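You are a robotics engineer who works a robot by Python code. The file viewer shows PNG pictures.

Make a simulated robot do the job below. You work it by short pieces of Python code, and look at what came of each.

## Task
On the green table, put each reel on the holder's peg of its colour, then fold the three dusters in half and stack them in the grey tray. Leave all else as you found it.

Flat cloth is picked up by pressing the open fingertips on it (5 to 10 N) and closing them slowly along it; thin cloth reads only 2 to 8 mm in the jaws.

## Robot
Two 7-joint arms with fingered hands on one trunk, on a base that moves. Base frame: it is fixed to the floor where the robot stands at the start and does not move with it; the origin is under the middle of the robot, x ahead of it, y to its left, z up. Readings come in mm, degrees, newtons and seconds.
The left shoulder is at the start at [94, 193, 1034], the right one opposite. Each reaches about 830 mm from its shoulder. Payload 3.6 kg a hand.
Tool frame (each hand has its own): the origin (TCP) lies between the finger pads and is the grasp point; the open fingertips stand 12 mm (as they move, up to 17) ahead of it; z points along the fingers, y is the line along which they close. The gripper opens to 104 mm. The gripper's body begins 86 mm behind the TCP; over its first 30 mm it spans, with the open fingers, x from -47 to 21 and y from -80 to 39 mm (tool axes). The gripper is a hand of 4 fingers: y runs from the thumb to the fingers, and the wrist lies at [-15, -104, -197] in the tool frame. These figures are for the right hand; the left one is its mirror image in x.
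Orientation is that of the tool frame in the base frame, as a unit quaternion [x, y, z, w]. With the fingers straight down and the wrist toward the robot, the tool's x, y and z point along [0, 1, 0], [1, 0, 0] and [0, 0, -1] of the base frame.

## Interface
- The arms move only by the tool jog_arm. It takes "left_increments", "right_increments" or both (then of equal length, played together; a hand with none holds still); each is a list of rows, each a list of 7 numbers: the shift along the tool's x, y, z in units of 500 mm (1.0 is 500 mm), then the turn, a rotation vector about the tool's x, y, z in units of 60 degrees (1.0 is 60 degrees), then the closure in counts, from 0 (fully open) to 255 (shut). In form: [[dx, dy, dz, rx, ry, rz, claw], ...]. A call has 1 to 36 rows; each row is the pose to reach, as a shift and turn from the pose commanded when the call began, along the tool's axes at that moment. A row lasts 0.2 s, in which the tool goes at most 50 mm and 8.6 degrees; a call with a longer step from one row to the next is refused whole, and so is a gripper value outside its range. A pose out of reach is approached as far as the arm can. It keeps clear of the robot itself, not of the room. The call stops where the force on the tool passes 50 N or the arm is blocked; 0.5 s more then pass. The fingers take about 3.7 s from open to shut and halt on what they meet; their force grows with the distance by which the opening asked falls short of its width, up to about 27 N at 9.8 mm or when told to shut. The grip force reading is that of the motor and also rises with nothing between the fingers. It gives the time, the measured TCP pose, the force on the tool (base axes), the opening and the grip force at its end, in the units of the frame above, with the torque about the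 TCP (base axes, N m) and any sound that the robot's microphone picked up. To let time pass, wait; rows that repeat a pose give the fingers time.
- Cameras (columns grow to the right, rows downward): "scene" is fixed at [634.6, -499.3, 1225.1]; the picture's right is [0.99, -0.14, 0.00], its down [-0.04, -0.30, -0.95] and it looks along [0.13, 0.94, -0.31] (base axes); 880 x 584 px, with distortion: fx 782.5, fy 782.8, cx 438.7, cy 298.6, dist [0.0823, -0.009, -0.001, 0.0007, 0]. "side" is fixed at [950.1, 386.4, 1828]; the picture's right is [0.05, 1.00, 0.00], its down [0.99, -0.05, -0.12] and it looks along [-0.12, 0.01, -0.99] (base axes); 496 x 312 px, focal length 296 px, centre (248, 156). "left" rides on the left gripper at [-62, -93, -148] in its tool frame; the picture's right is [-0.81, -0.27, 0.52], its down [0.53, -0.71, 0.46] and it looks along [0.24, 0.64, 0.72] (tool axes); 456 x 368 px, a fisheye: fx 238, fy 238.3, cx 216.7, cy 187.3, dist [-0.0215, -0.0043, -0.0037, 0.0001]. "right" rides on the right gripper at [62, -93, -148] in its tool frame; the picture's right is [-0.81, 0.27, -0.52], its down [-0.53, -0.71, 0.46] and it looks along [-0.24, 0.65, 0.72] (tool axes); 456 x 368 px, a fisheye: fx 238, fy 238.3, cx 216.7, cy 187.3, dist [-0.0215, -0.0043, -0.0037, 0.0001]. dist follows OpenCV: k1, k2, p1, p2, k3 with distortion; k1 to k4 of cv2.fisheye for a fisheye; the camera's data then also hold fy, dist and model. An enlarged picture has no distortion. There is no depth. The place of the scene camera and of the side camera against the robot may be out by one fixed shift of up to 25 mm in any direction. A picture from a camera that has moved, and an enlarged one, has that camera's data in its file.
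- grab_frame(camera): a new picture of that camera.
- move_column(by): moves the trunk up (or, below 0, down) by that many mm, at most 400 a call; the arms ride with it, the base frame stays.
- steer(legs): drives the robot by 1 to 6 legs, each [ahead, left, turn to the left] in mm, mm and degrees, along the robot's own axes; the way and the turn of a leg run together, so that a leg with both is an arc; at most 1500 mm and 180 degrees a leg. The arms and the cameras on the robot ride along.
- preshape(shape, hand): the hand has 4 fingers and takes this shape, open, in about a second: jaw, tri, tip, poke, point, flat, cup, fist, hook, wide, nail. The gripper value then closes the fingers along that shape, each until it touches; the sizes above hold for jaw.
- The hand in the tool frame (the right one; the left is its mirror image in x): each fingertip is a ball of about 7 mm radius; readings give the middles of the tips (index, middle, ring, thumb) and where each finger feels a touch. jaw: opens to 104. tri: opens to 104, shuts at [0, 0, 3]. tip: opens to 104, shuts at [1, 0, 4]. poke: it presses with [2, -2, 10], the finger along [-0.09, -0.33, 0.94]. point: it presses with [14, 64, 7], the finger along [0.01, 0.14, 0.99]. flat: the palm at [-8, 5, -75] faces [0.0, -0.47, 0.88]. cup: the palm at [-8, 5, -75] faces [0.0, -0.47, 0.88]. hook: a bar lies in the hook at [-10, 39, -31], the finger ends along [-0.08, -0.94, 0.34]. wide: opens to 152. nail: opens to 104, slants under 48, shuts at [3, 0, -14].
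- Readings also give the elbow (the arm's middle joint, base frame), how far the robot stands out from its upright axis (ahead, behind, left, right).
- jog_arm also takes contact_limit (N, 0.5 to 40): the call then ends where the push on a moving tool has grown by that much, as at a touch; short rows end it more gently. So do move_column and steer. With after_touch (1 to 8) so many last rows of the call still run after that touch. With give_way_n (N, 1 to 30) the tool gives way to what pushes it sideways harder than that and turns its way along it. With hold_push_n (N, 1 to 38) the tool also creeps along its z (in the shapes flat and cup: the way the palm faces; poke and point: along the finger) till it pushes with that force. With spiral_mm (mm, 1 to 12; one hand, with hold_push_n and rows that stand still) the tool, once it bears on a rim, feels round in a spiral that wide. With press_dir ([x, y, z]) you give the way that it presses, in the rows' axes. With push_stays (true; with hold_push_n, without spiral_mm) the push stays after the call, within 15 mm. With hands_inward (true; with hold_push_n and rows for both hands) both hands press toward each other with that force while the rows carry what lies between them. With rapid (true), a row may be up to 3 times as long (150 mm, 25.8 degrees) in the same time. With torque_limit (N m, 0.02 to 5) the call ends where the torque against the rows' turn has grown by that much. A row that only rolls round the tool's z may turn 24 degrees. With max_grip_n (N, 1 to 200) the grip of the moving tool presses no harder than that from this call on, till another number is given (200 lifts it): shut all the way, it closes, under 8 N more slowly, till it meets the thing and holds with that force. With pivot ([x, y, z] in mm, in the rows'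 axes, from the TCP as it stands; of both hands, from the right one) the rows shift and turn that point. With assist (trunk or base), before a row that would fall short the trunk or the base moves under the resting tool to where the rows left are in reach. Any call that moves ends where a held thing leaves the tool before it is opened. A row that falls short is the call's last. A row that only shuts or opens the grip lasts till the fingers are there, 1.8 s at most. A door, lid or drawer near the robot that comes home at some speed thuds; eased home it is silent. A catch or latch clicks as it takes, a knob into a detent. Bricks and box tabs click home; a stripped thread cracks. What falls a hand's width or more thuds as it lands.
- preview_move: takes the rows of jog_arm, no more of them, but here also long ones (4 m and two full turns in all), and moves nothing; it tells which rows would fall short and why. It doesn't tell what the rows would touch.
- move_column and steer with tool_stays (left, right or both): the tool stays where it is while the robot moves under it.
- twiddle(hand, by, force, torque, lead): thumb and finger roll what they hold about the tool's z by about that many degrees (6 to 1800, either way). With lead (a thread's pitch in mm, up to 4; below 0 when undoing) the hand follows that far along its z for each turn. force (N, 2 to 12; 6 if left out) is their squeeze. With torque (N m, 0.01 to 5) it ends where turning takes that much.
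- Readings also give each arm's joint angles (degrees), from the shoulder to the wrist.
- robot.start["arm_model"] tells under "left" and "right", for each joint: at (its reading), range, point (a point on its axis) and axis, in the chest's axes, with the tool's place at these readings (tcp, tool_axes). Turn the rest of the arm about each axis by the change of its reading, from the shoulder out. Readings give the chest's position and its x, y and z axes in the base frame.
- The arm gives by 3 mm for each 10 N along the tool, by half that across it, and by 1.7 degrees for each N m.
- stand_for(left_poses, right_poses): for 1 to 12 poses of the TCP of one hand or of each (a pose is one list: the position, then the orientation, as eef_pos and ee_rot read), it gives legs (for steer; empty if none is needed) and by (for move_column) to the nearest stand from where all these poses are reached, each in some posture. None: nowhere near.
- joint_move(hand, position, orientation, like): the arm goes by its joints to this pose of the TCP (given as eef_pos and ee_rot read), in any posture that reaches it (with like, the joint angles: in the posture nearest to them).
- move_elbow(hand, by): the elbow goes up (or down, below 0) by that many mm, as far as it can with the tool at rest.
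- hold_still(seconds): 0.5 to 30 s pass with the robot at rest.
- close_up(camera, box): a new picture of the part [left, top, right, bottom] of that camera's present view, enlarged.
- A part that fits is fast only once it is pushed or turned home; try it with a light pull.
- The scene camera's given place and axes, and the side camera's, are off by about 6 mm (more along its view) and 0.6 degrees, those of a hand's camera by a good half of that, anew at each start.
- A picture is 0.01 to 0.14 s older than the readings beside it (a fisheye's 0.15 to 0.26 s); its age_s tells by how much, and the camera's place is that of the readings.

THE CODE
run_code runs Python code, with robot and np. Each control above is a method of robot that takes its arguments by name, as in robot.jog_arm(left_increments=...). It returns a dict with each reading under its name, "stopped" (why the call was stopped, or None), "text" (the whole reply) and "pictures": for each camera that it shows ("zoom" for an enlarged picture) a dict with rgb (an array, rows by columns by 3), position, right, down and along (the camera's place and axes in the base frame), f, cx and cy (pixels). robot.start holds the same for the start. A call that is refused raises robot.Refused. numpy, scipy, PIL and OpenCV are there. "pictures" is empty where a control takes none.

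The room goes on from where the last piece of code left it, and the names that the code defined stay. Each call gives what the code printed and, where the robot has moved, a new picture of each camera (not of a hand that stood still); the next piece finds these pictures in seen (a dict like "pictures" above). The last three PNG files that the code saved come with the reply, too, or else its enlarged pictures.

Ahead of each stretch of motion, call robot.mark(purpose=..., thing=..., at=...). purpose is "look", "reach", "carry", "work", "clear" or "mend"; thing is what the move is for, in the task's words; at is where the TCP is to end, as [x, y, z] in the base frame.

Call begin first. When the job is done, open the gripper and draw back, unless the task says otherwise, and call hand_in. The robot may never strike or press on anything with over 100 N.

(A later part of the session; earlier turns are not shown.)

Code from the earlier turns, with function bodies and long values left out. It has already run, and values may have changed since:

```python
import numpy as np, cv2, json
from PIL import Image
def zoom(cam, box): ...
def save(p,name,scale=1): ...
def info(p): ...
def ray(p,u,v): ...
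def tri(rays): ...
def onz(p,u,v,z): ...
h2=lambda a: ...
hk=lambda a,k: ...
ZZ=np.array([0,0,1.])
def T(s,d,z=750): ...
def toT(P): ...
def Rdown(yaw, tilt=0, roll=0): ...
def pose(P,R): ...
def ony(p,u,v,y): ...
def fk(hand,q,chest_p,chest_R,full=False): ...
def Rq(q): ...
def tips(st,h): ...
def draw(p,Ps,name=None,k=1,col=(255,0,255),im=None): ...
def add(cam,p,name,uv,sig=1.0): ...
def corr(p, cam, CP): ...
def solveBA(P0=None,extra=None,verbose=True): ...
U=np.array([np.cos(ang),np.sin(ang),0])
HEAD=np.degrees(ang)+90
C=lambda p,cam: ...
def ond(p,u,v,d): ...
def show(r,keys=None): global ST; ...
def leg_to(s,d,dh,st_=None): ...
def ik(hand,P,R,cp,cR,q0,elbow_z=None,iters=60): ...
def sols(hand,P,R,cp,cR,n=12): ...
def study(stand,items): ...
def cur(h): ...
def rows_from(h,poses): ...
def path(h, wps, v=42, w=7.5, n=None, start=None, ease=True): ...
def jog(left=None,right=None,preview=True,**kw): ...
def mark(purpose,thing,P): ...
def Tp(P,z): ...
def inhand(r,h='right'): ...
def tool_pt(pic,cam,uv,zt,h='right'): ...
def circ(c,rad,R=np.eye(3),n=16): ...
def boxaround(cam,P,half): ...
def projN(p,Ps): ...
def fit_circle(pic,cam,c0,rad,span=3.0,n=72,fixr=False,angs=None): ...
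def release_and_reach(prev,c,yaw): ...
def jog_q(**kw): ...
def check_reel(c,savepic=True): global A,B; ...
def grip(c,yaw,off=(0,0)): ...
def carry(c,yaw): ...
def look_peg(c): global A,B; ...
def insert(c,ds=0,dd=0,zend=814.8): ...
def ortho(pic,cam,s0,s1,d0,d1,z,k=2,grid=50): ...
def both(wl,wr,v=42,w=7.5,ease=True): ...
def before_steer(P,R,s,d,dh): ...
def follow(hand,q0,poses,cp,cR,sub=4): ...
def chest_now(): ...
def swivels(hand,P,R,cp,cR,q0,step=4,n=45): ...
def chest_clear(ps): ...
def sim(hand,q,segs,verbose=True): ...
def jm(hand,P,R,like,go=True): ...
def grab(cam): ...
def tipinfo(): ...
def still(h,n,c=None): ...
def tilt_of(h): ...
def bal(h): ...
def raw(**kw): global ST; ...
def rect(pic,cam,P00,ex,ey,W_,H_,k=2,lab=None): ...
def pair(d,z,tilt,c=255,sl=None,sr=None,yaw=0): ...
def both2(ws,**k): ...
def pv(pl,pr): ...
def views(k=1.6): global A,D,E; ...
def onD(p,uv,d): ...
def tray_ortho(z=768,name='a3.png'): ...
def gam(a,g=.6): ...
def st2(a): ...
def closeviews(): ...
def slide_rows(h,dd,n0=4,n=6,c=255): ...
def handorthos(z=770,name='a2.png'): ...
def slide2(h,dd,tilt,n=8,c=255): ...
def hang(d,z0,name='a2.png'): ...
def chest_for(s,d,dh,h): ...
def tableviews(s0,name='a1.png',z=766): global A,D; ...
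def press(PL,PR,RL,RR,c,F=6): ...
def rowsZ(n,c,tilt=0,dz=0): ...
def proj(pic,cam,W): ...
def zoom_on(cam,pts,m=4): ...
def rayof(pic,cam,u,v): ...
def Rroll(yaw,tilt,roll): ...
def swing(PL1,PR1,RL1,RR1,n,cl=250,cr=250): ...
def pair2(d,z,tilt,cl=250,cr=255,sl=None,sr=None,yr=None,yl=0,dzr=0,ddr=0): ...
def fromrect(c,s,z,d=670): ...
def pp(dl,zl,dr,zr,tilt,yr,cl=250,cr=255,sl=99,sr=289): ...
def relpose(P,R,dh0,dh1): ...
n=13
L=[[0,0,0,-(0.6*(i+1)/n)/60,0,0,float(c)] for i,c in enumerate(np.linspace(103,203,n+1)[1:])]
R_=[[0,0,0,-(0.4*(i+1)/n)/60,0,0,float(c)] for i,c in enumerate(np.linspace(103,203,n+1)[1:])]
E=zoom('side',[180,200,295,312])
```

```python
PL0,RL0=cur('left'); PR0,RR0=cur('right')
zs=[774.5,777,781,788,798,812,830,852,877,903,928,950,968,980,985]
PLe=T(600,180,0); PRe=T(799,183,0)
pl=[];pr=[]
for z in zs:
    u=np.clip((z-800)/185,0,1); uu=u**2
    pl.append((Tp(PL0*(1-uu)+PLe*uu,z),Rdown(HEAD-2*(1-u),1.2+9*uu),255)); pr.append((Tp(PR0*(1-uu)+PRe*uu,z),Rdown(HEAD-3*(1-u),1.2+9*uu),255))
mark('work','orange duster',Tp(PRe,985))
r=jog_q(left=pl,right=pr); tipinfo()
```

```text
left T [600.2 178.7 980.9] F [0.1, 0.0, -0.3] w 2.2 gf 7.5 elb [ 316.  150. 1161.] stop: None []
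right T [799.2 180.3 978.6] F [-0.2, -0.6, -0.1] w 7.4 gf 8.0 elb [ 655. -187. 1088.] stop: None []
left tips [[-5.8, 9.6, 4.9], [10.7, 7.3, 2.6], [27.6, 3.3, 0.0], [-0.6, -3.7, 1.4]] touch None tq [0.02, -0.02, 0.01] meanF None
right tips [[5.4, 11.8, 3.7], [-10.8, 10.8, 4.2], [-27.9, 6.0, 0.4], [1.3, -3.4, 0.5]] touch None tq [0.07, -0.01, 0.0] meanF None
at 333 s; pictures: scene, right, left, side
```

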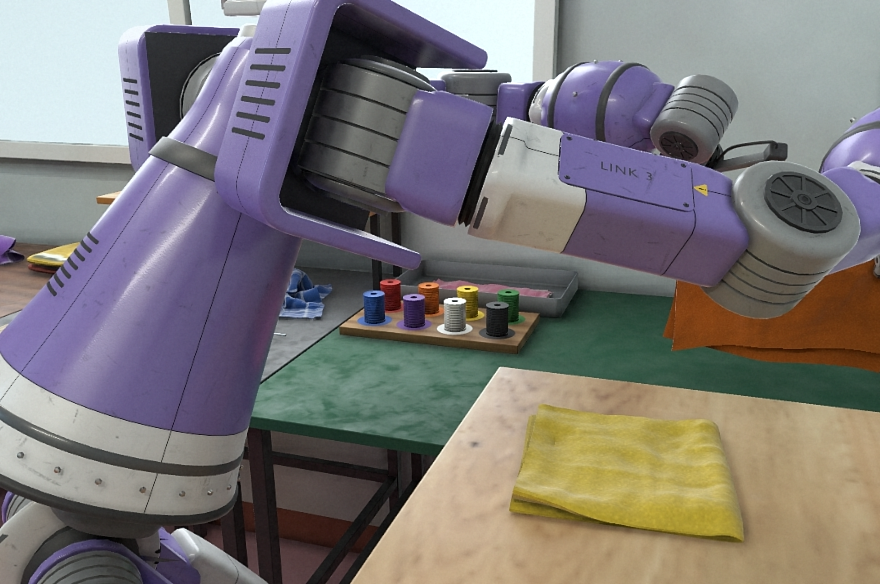

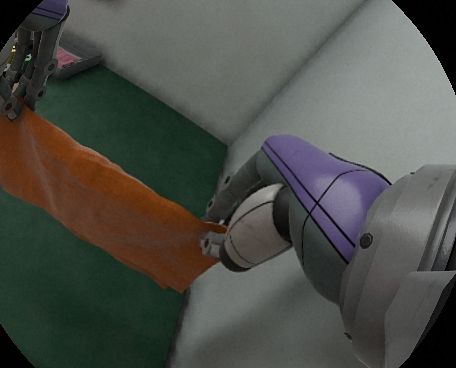

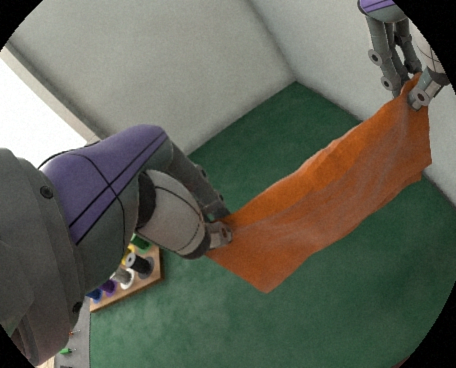

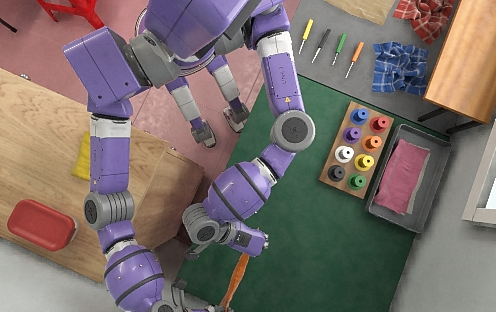

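```python
closeviews()
ZC=zoom('scene',[650,250,880,390]); 
Image.fromarray(st2(rect(ZC,'scene',T(560,183,1000),U,-ZZ,300,170,4,(560,1,1000,-1)))).save('a2.png')
Aw=zoom('right',[0,80,250,320]); Dw=zoom('left',[190,60,450,310])
save(np.hstack([st2(Dw['rgb']),st2(Aw['rgb'])]),'a3.png',1.6)
```

```text
at 334 s; pictures: a1.png, a2.png, a3.png
```

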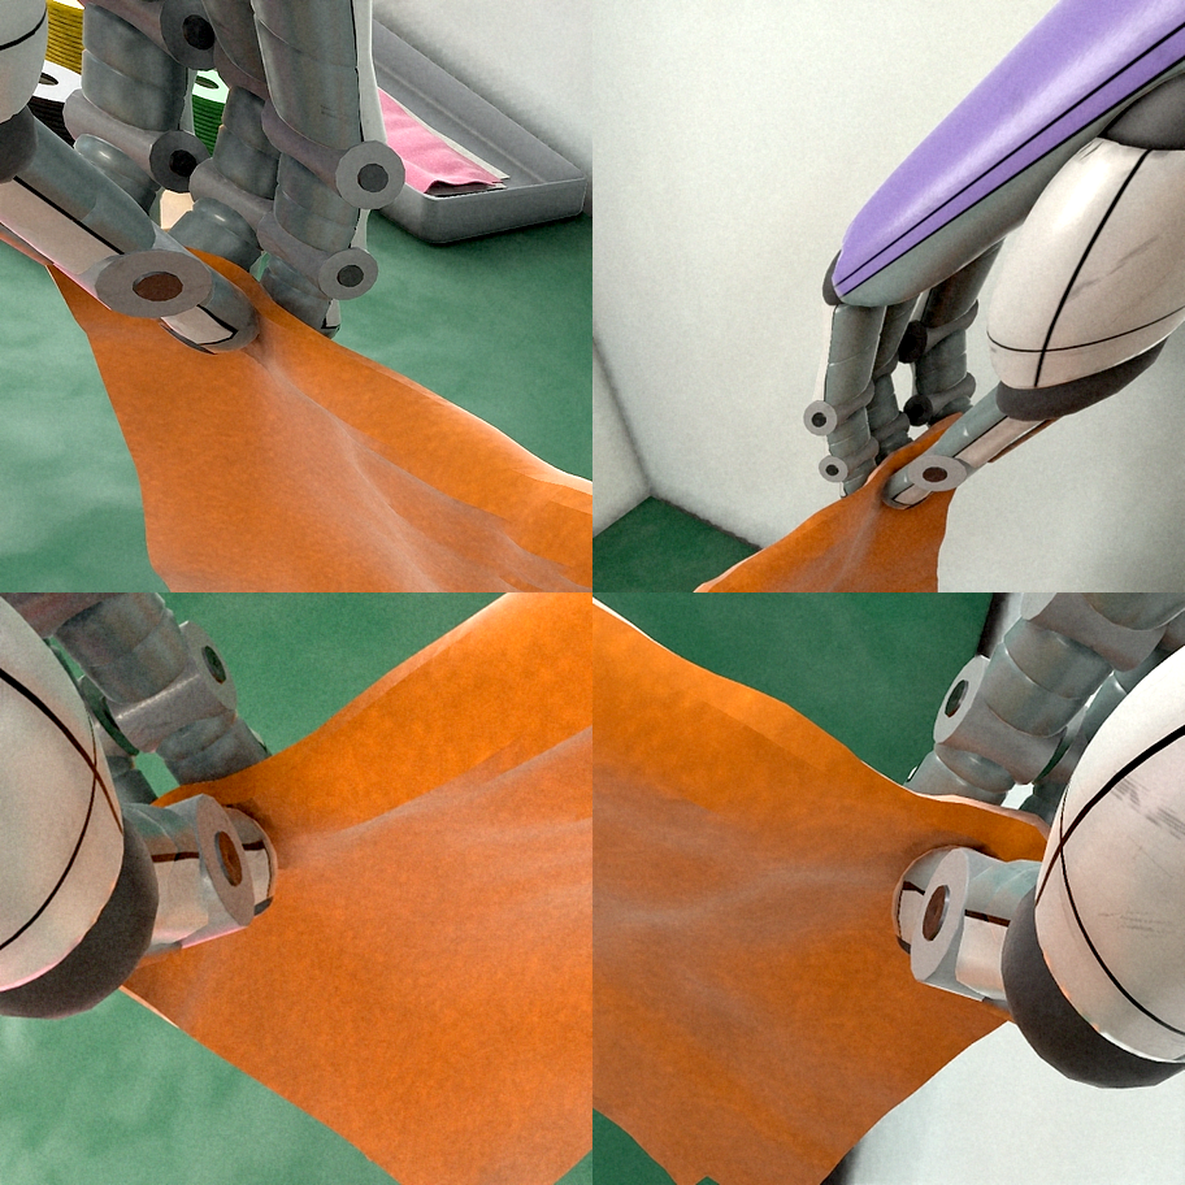

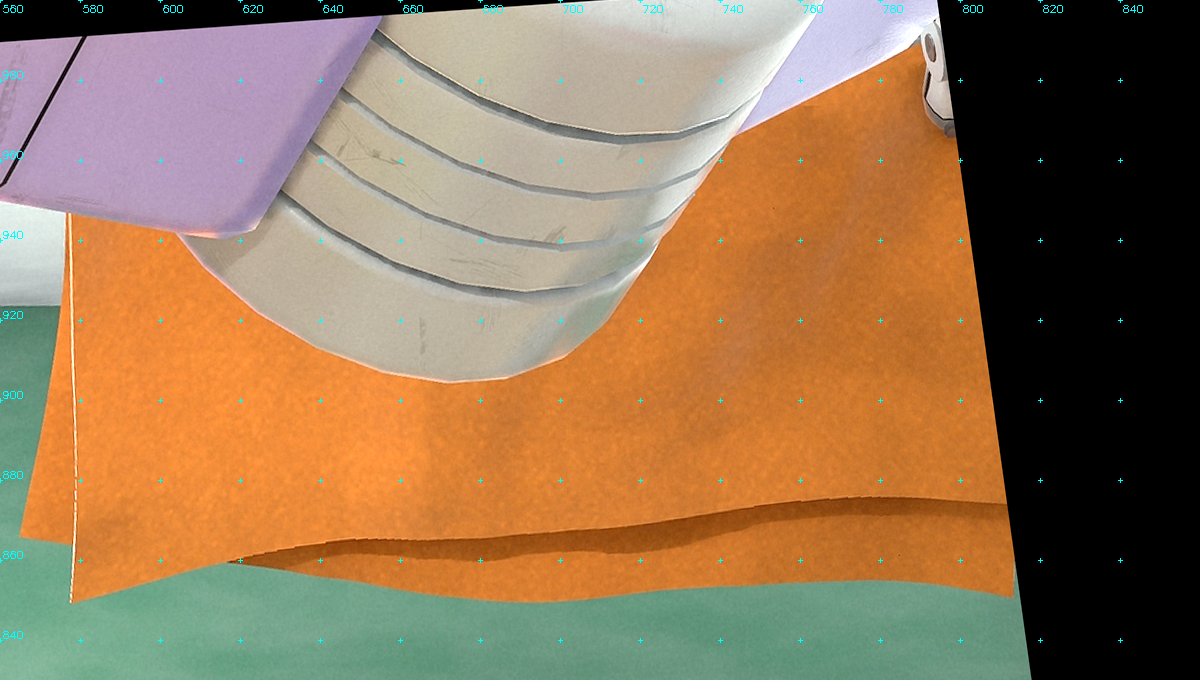

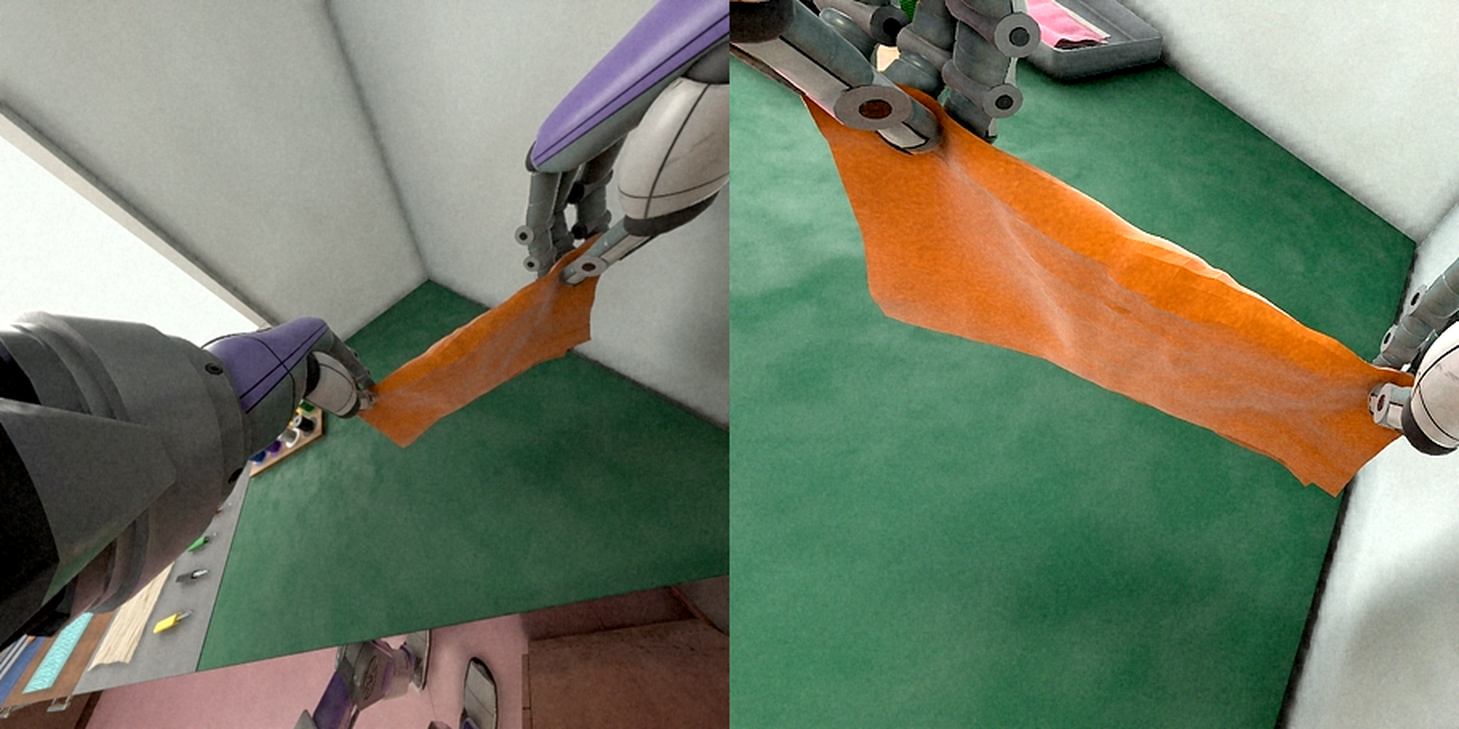

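```python
SL,SR=103,302
mark('carry','orange duster',T(SR,650,935))
r=robot.steer(legs=[leg_to(172,-215,-1.4)]); show(r); tipinfo()
```

```text
stopped: None clock 336.3
left T [281.8 352.  980.4] F [0.0, 0.0, 0.1] w 2.8 gf 7.7 elbowT [  71.2  159.5 1161. ] q [116.1, -9.2, -90.1, 69.5, 45.3, -109.2, 109.7]
right T [440.4 471.6 978.4] F [-0.1, -0.6, -0.5] w 7.4 gf 7.5 elbowT [ 543.1   90.5 1088. ] q [94.9, 36.1, -41.6, 58.5, 78.0, -66.3, -31.0]
baseT [ 169.9 -213.8] -2.1 chestT [ 173.3 -165.  1180.1] bow 27.9 out [750.0, 260.0, 260.0, 440.0] travel [-404.0, 132.0]
left tips [[-6.4, 8.8, 3.6], [11.1, 6.8, 3.6], [27.6, 3.3, 0.0], [-0.6, -3.7, 1.4]] touch None tq [-0.01, 0.0, 0.01] meanF None
right tips [[5.4, 11.8, 3.7], [-10.8, 10.8, 4.2], [-27.9, 6.0, 0.4], [1.3, -3.4, 0.5]] touch None tq [0.1, 0.01, -0.03] meanF None
at 336 s; pictures: scene, right, left, side
```

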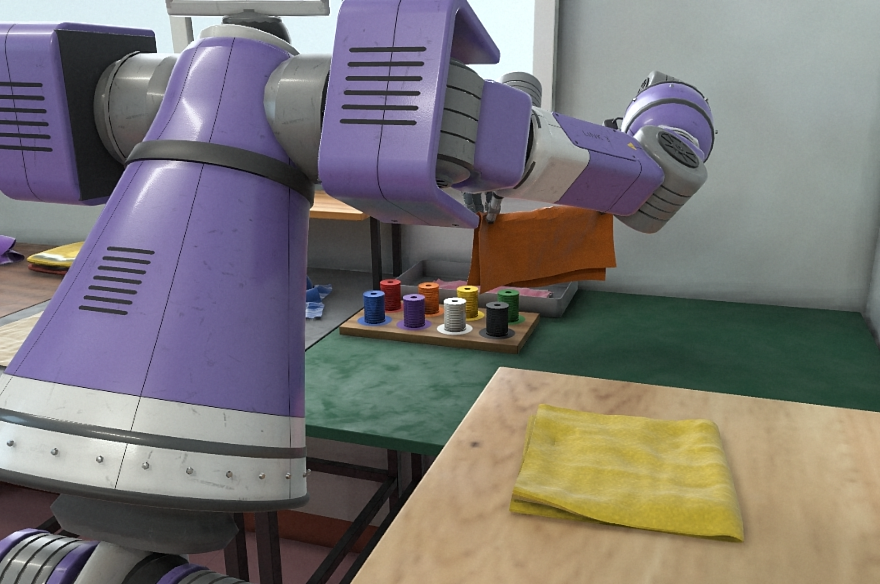

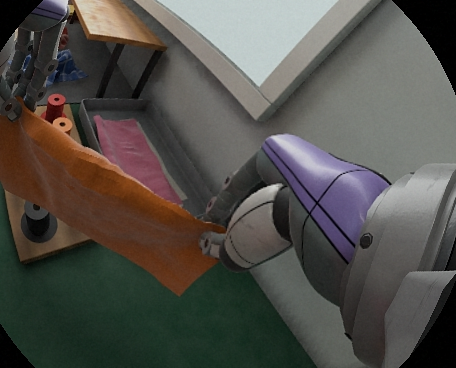

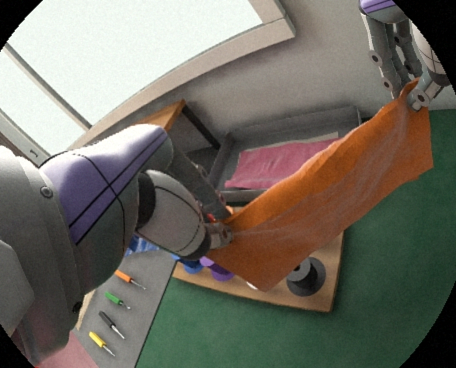

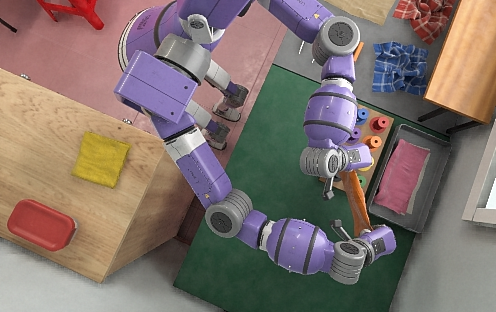

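```python
SL,SR=104,303; YR=0
pl,pr=swing(T(SL,440,985),T(SR,440,985),Rdown(HEAD,16),Rdown(HEAD,16),11,255,255)
r=jog_q(left=pl,right=pr); tipinfo()
```

```text
left T [104.  439.7 985.3] F [0.1, 0.0, -0.2] w 2.8 gf 7.7 elb [-160.  139. 1169.] stop: None []
right T [303.2 439.8 985.1] F [0.3, -0.2, 0.5] w 7.4 gf 7.6 elb [ 507.   93. 1040.] stop: None []
left tips [[-6.4, 8.8, 3.6], [11.1, 6.8, 3.6], [27.6, 3.3, 0.0], [-0.7, -4.0, 0.8]] touch None tq [0.01, -0.01, 0.02] meanF None
right tips [[5.4, 11.8, 3.7], [-10.8, 10.8, 4.2], [-27.9, 6.0, 0.4], [1.3, -3.4, 0.5]] touch None tq [-0.03, 0.06, 0.04] meanF None
at 341 s; pictures: scene, right, left, side
```

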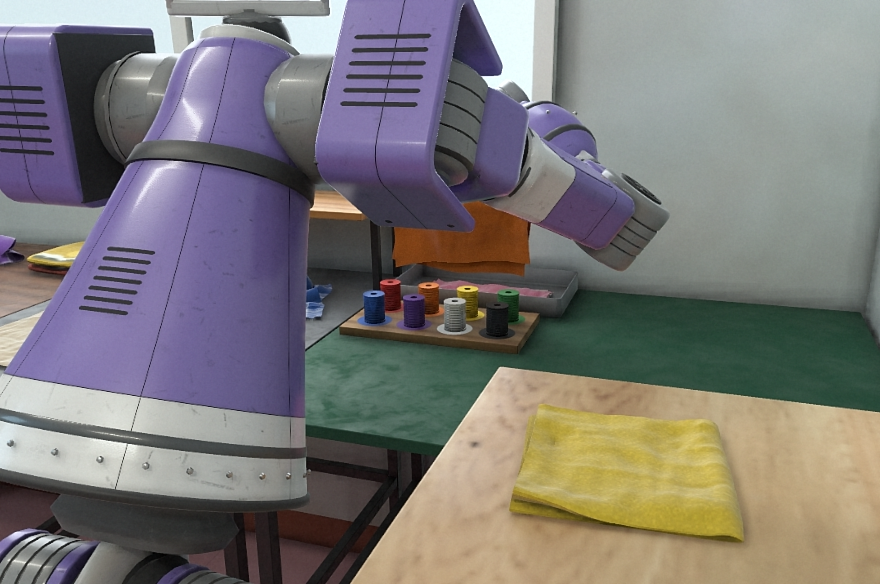

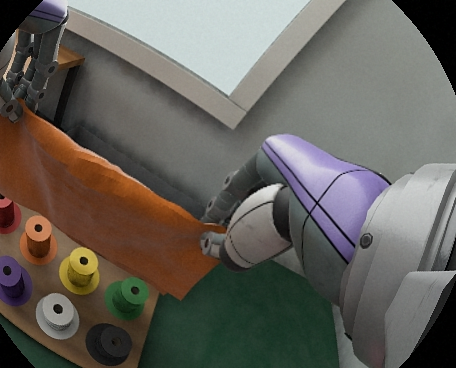

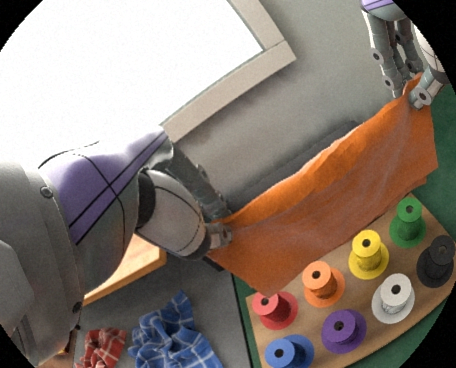

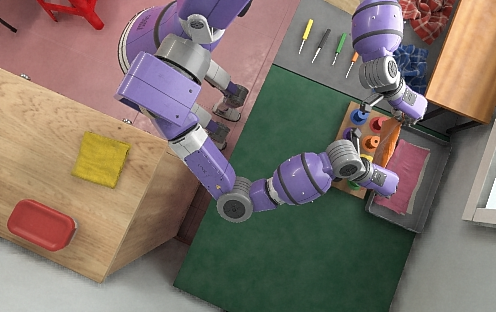

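```python
ZC=zoom('scene',[370,180,560,305]); 
Image.fromarray(st2(rect(ZC,'scene',T(50,445,1010),U,-ZZ,310,180,4,(50,1,1010,-1)))).save('a1.png')
ZS=zoom('side',[340,115,420,205]); Image.fromarray(st2(ortho(ZS,'side',40,360,380,520,860,k=3.5,grid=20))).save('a2.png')
closeviews(); import shutil; shutil.move('a1.png','a3.png')
Image.fromarray(st2(rect(ZC,'scene',T(50,445,1010),U,-ZZ,310,180,4,(50,1,1010,-1)))).save('a1.png')
```

```text
at 342 s; pictures: a2.png, a3.png, a1.png
```

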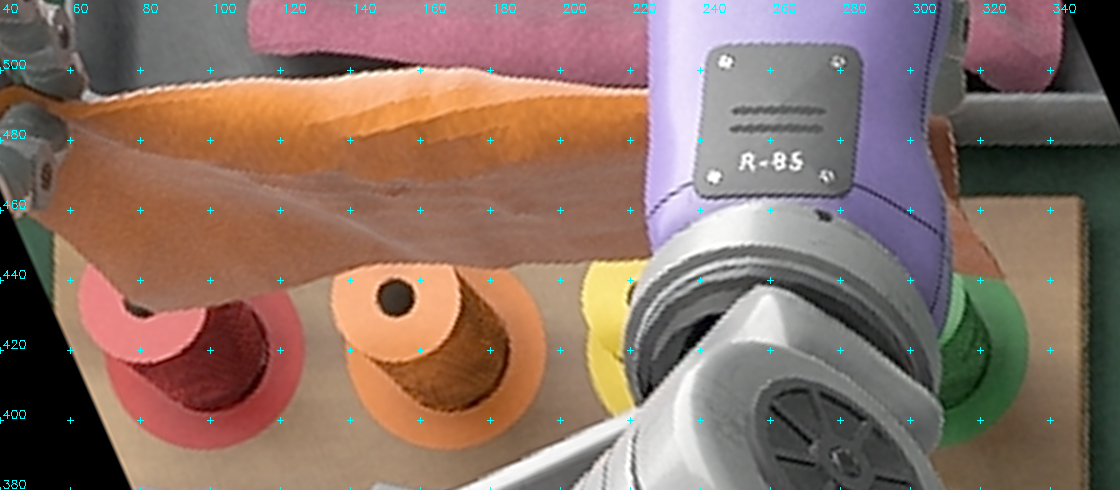

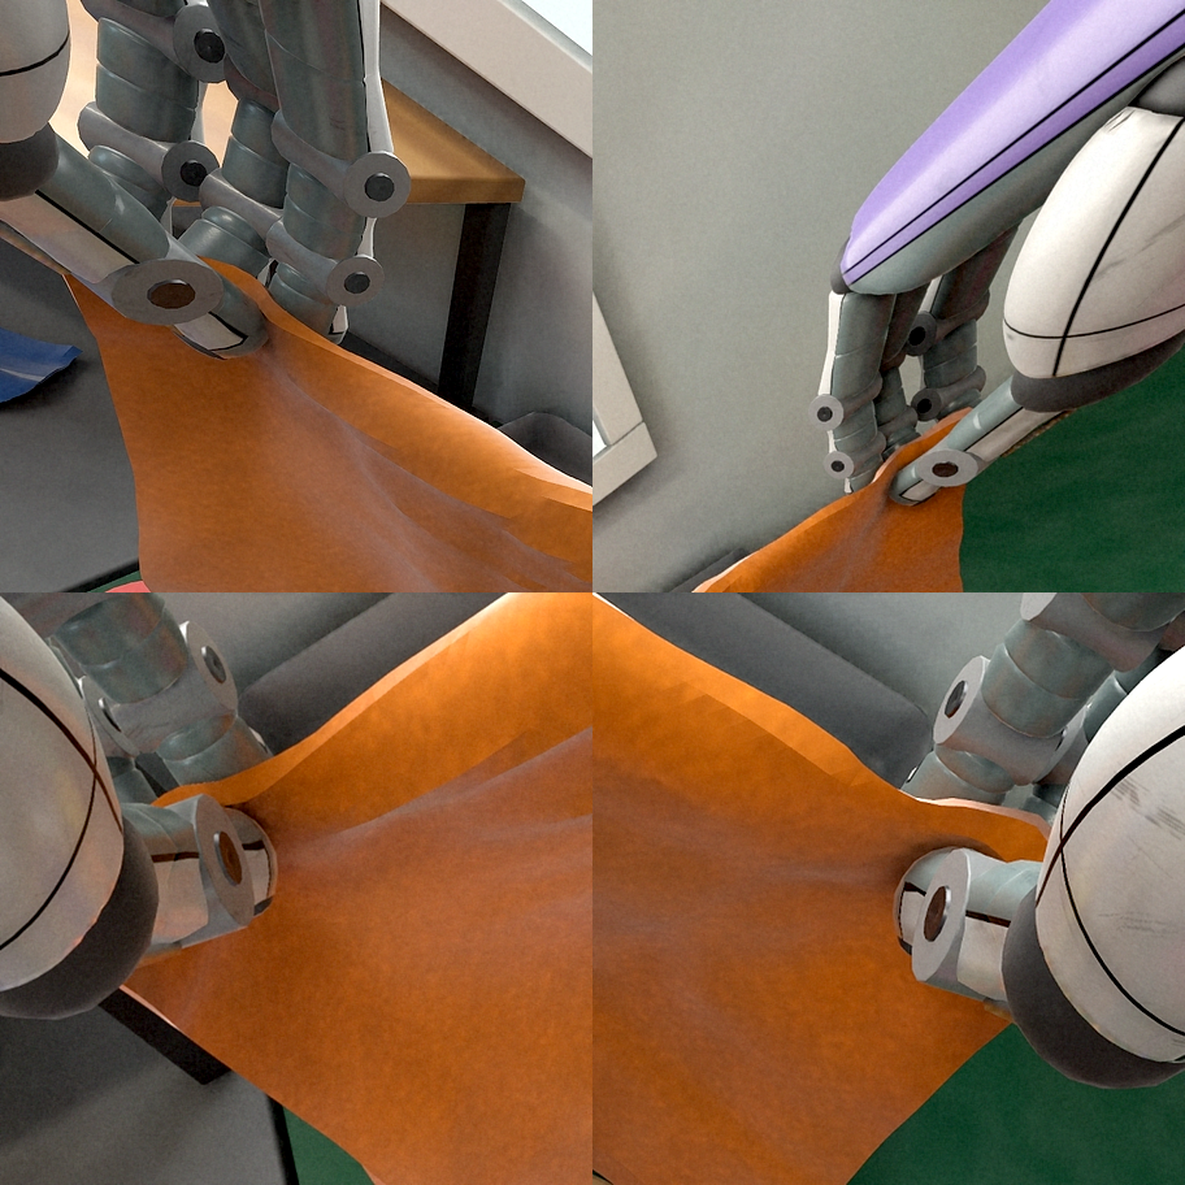

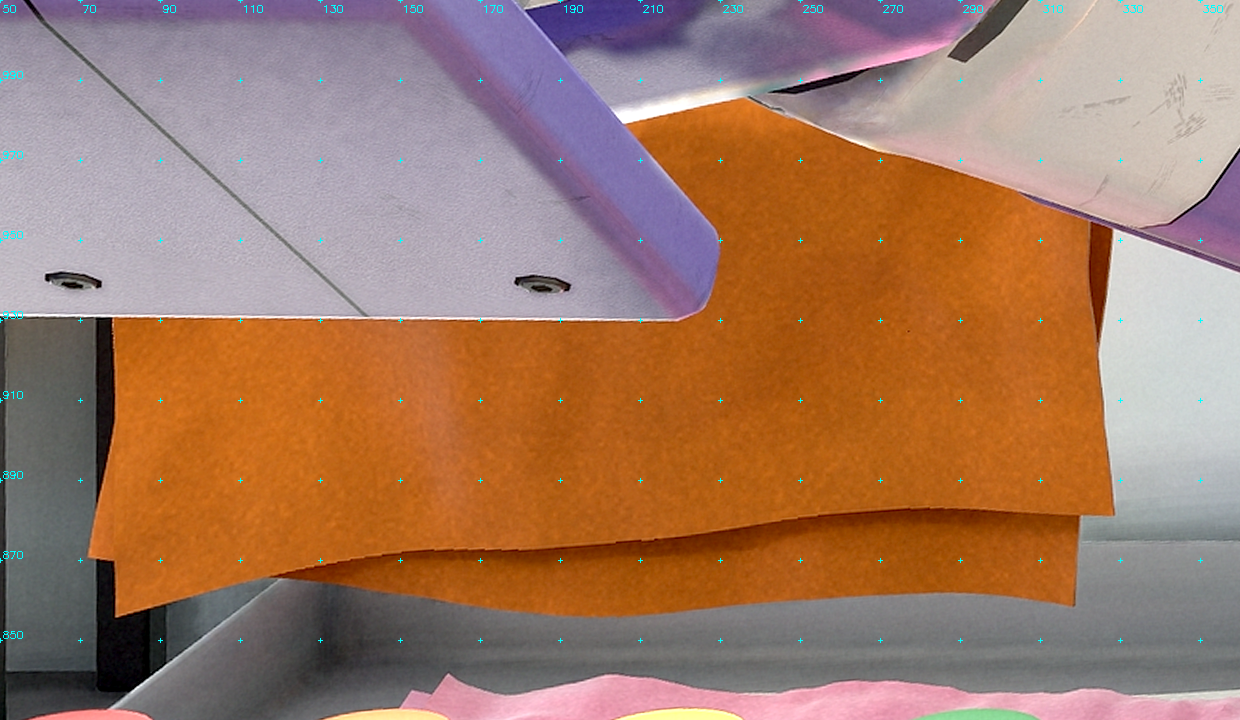

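```python
mark('carry','orange duster',T(SR,672,900))
r=robot.move_column(by=-203,tool_stays='both'); show(r)
def p3(d,z,tilt,c=255,dzr=0,ddr=0): return pair2(d,z,tilt,cl=c,cr=c,yr=0,dzr=dzr,ddr=ddr)
pl,pr=both2([p3(555,968,29),p3(645,928,40),p3(672,902,43)],v=24,w=5); print(len(pl))
r=jog_q(left=pl,right=pr); tipinfo()
```

```text
stopped: None clock 345.2
left T [103.6 439.6 986.4] F [0.2, -0.2, 0.1] w 2.8 gf 7.9 elbowT [-157.8  163.9 1058. ] q [146.4, 33.9, -80.6, 98.0, 58.3, -84.7, 64.9]
right T [302.5 439.2 986. ] F [0.1, -0.3, 0.2] w 7.4 gf 7.5 elbowT [488.4 171.5 941. ] q [118.8, 24.0, -40.0, 97.5, 36.8, -101.1, 39.6]
baseT [ 169.9 -213.9] -2.1 chestT [ 174.8 -125.   985.5] bow 39.4 out [700.0, 300.0, 410.0, 380.0] travel [-201.0, 335.0]
13
left T [105.8 672.1 900.1] F [0.3, -0.4, -0.3] w 2.8 gf 7.9 elb [-52. 209. 966.] stop: None []
right T [303.8 672.3 901.5] F [0.9, -0.1, 1.3] w 7.4 gf 8.1 elb [400. 190. 915.] stop: None []
left tips [[-6.4, 8.8, 3.6], [11.1, 6.8, 3.6], [27.6, 3.3, 0.0], [-0.7, -4.0, 0.8]] touch None tq [0.06, -0.04, 0.06] meanF None
right tips [[5.4, 11.8, 3.7], [-10.8, 10.8, 4.2], [-27.9, 6.0, 0.4], [1.3, -3.4, 0.5]] touch None tq [-0.19, 0.12, 0.12] meanF None
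at 348 s; pictures: scene, right, left, side
```

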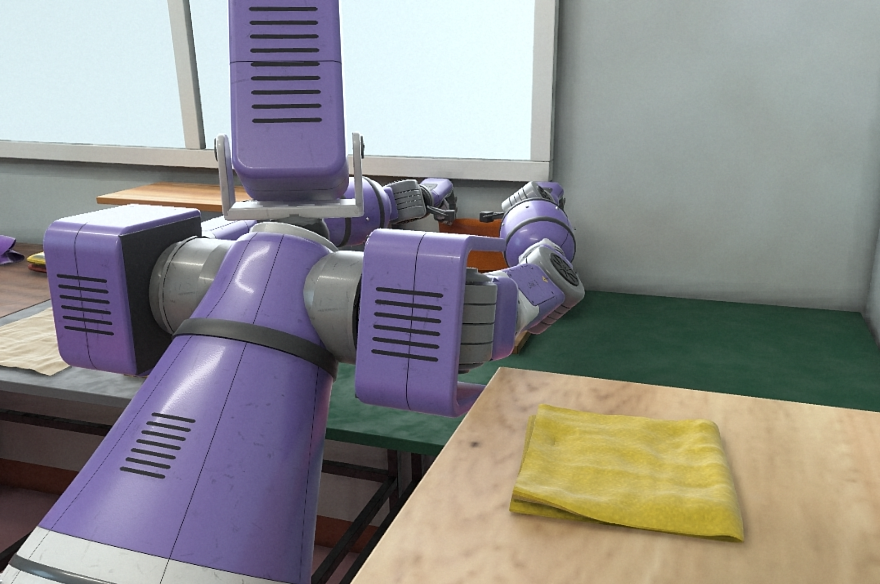

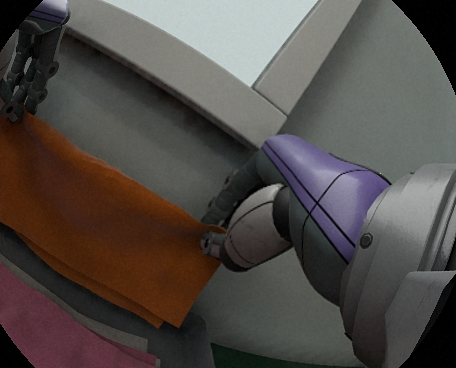

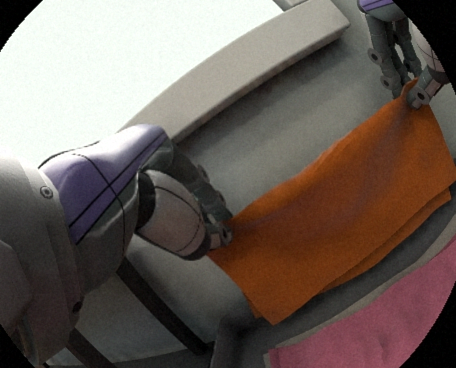

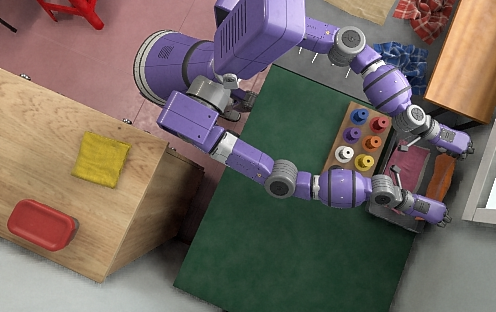

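```python
Aw=zoom('right',[0,60,270,368]); Dw=zoom('left',[190,60,456,368])
save(np.hstack([st2(Dw['rgb']),st2(Aw['rgb'])]),'a1.png',1.6)
A=grab('right'); D=grab('left'); hang(682,920,'a2.png')
E=zoom('side',[375,125,455,220])
Image.fromarray(st2(ortho(E,'side',40,360,560,760,775,k=4,grid=20))).save('a3.png')
```

```text
at 349 s; pictures: a1.png, a2.png, a3.png
```

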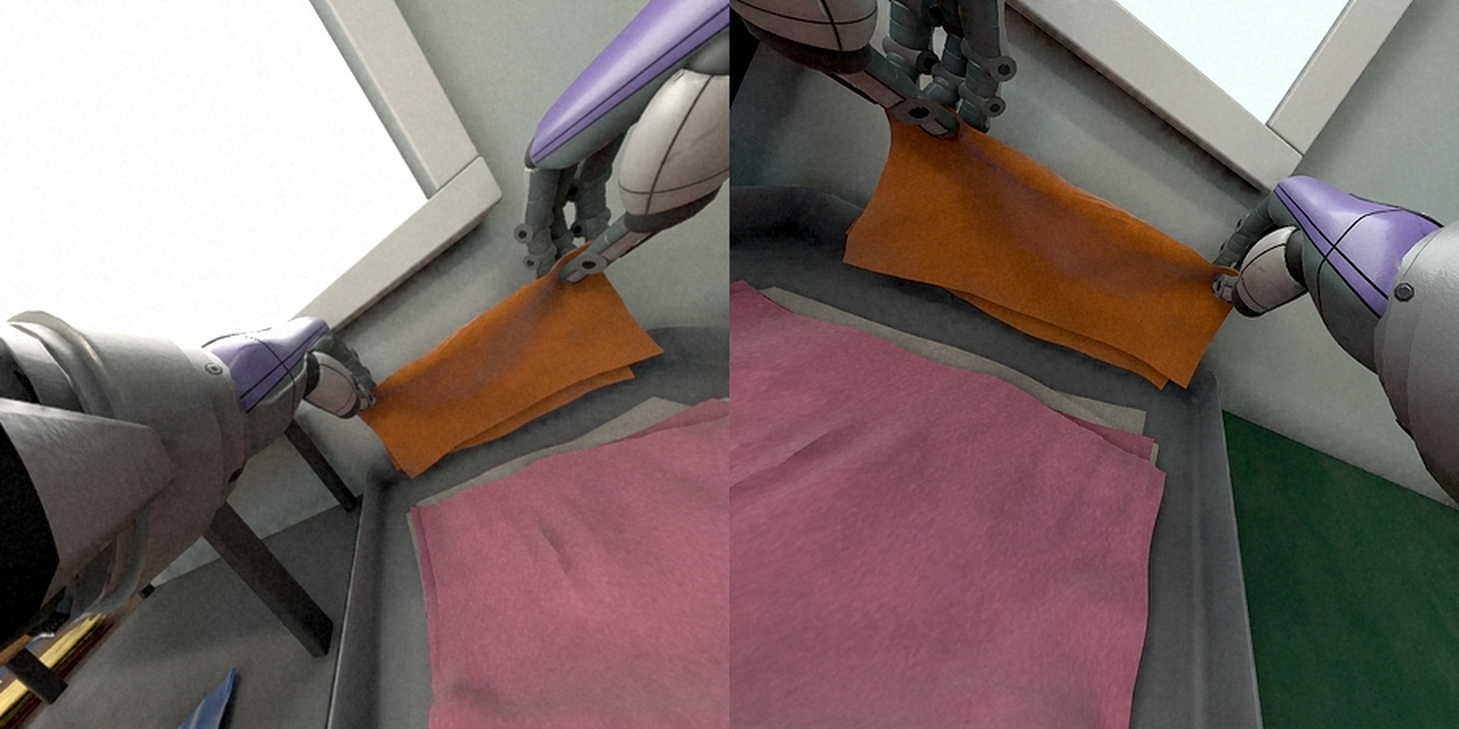

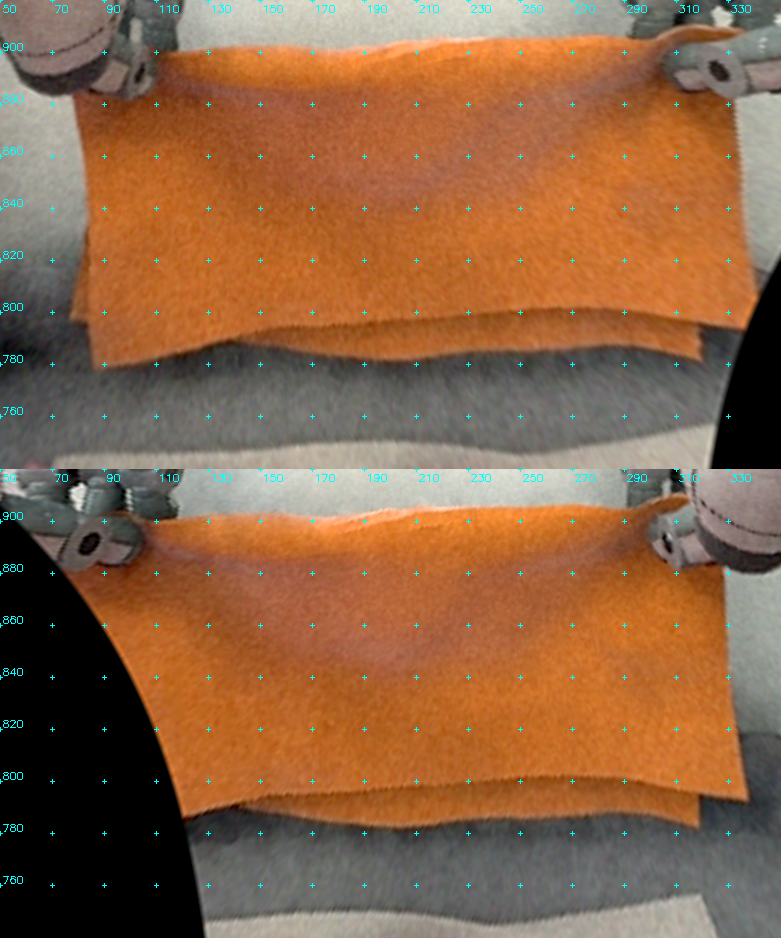

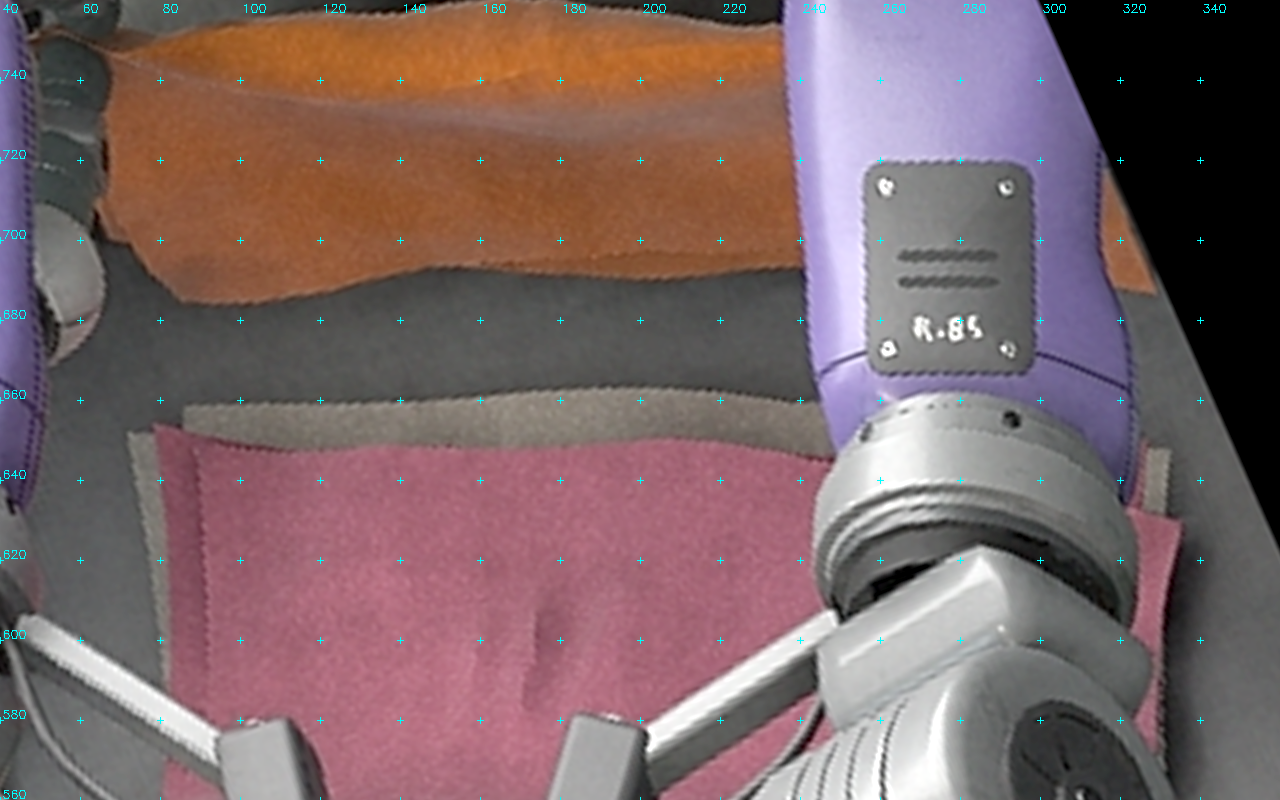

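```python
mark('work','orange duster',T(SR,551,800))
pl,pr=both2([p3(667,883,42),p3(647,859,36),p3(621,835,29),p3(592,815,21),p3(568,804,15),p3(551,800,12)],v=14,w=4); print(len(pl))
r=jog_q(left=pl,right=pr); tipinfo()
```

```text
14
left T [103.4 550.8 799.8] F [0.1, 0.2, 0.1] w 2.8 gf 8.0 elb [-110.  197.  965.] stop: None []
right T [303.5 551.6 798.8] F [0.0, -0.2, 0.4] w 7.4 gf 7.7 elb [452. 170. 875.] stop: None []
left tips [[-6.4, 8.8, 3.6], [11.1, 6.8, 3.6], [27.6, 3.3, 0.0], [-0.7, -4.0, 0.8]] touch None tq [-0.03, 0.01, 0.01] meanF None
right tips [[5.4, 11.8, 3.7], [-10.2, 9.7, 3.9], [-27.9, 6.0, 0.4], [1.3, -3.4, 0.5]] touch None tq [-0.02, 0.02, 0.01] meanF None
at 353 s; pictures: scene, right, left, side
```

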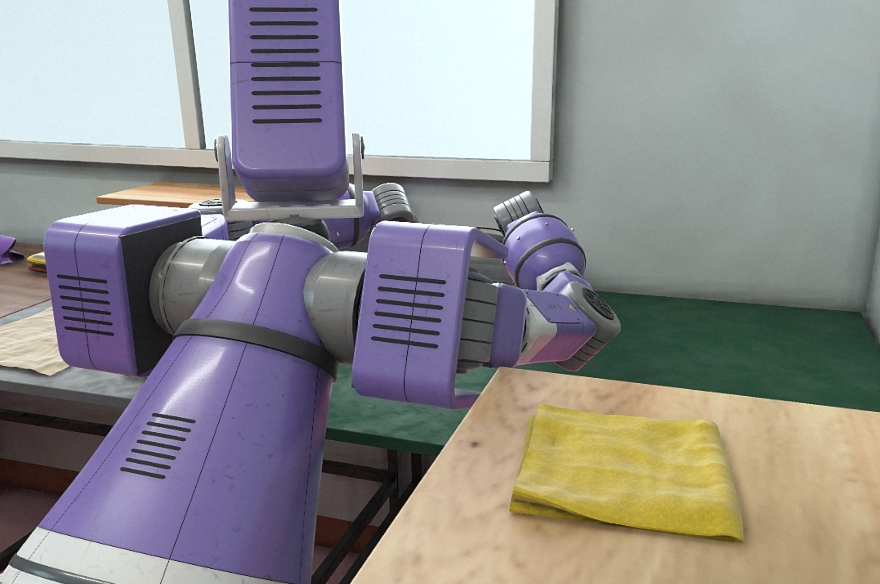

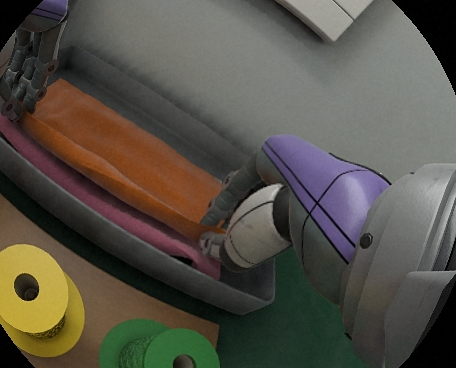

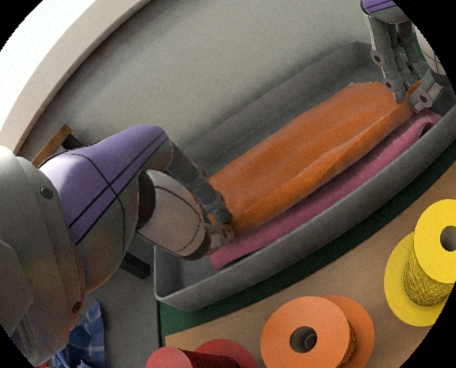

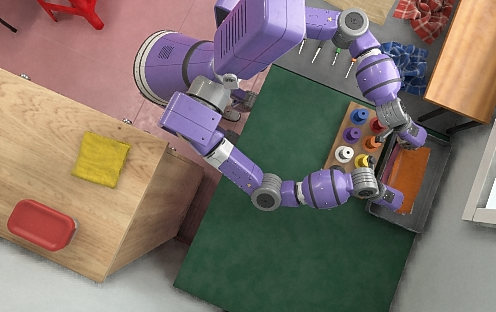

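```python
Aw=zoom('right',[0,40,270,320]); Dw=zoom('left',[190,30,456,300])
save(np.hstack([st2(Dw['rgb']),st2(Aw['rgb'])]),'a1.png',1.6)
handorthos(780,'a2.png'); _=tray_ortho(778)
```

```text
at 353 s; pictures: a1.png, a2.png, a3.png
```

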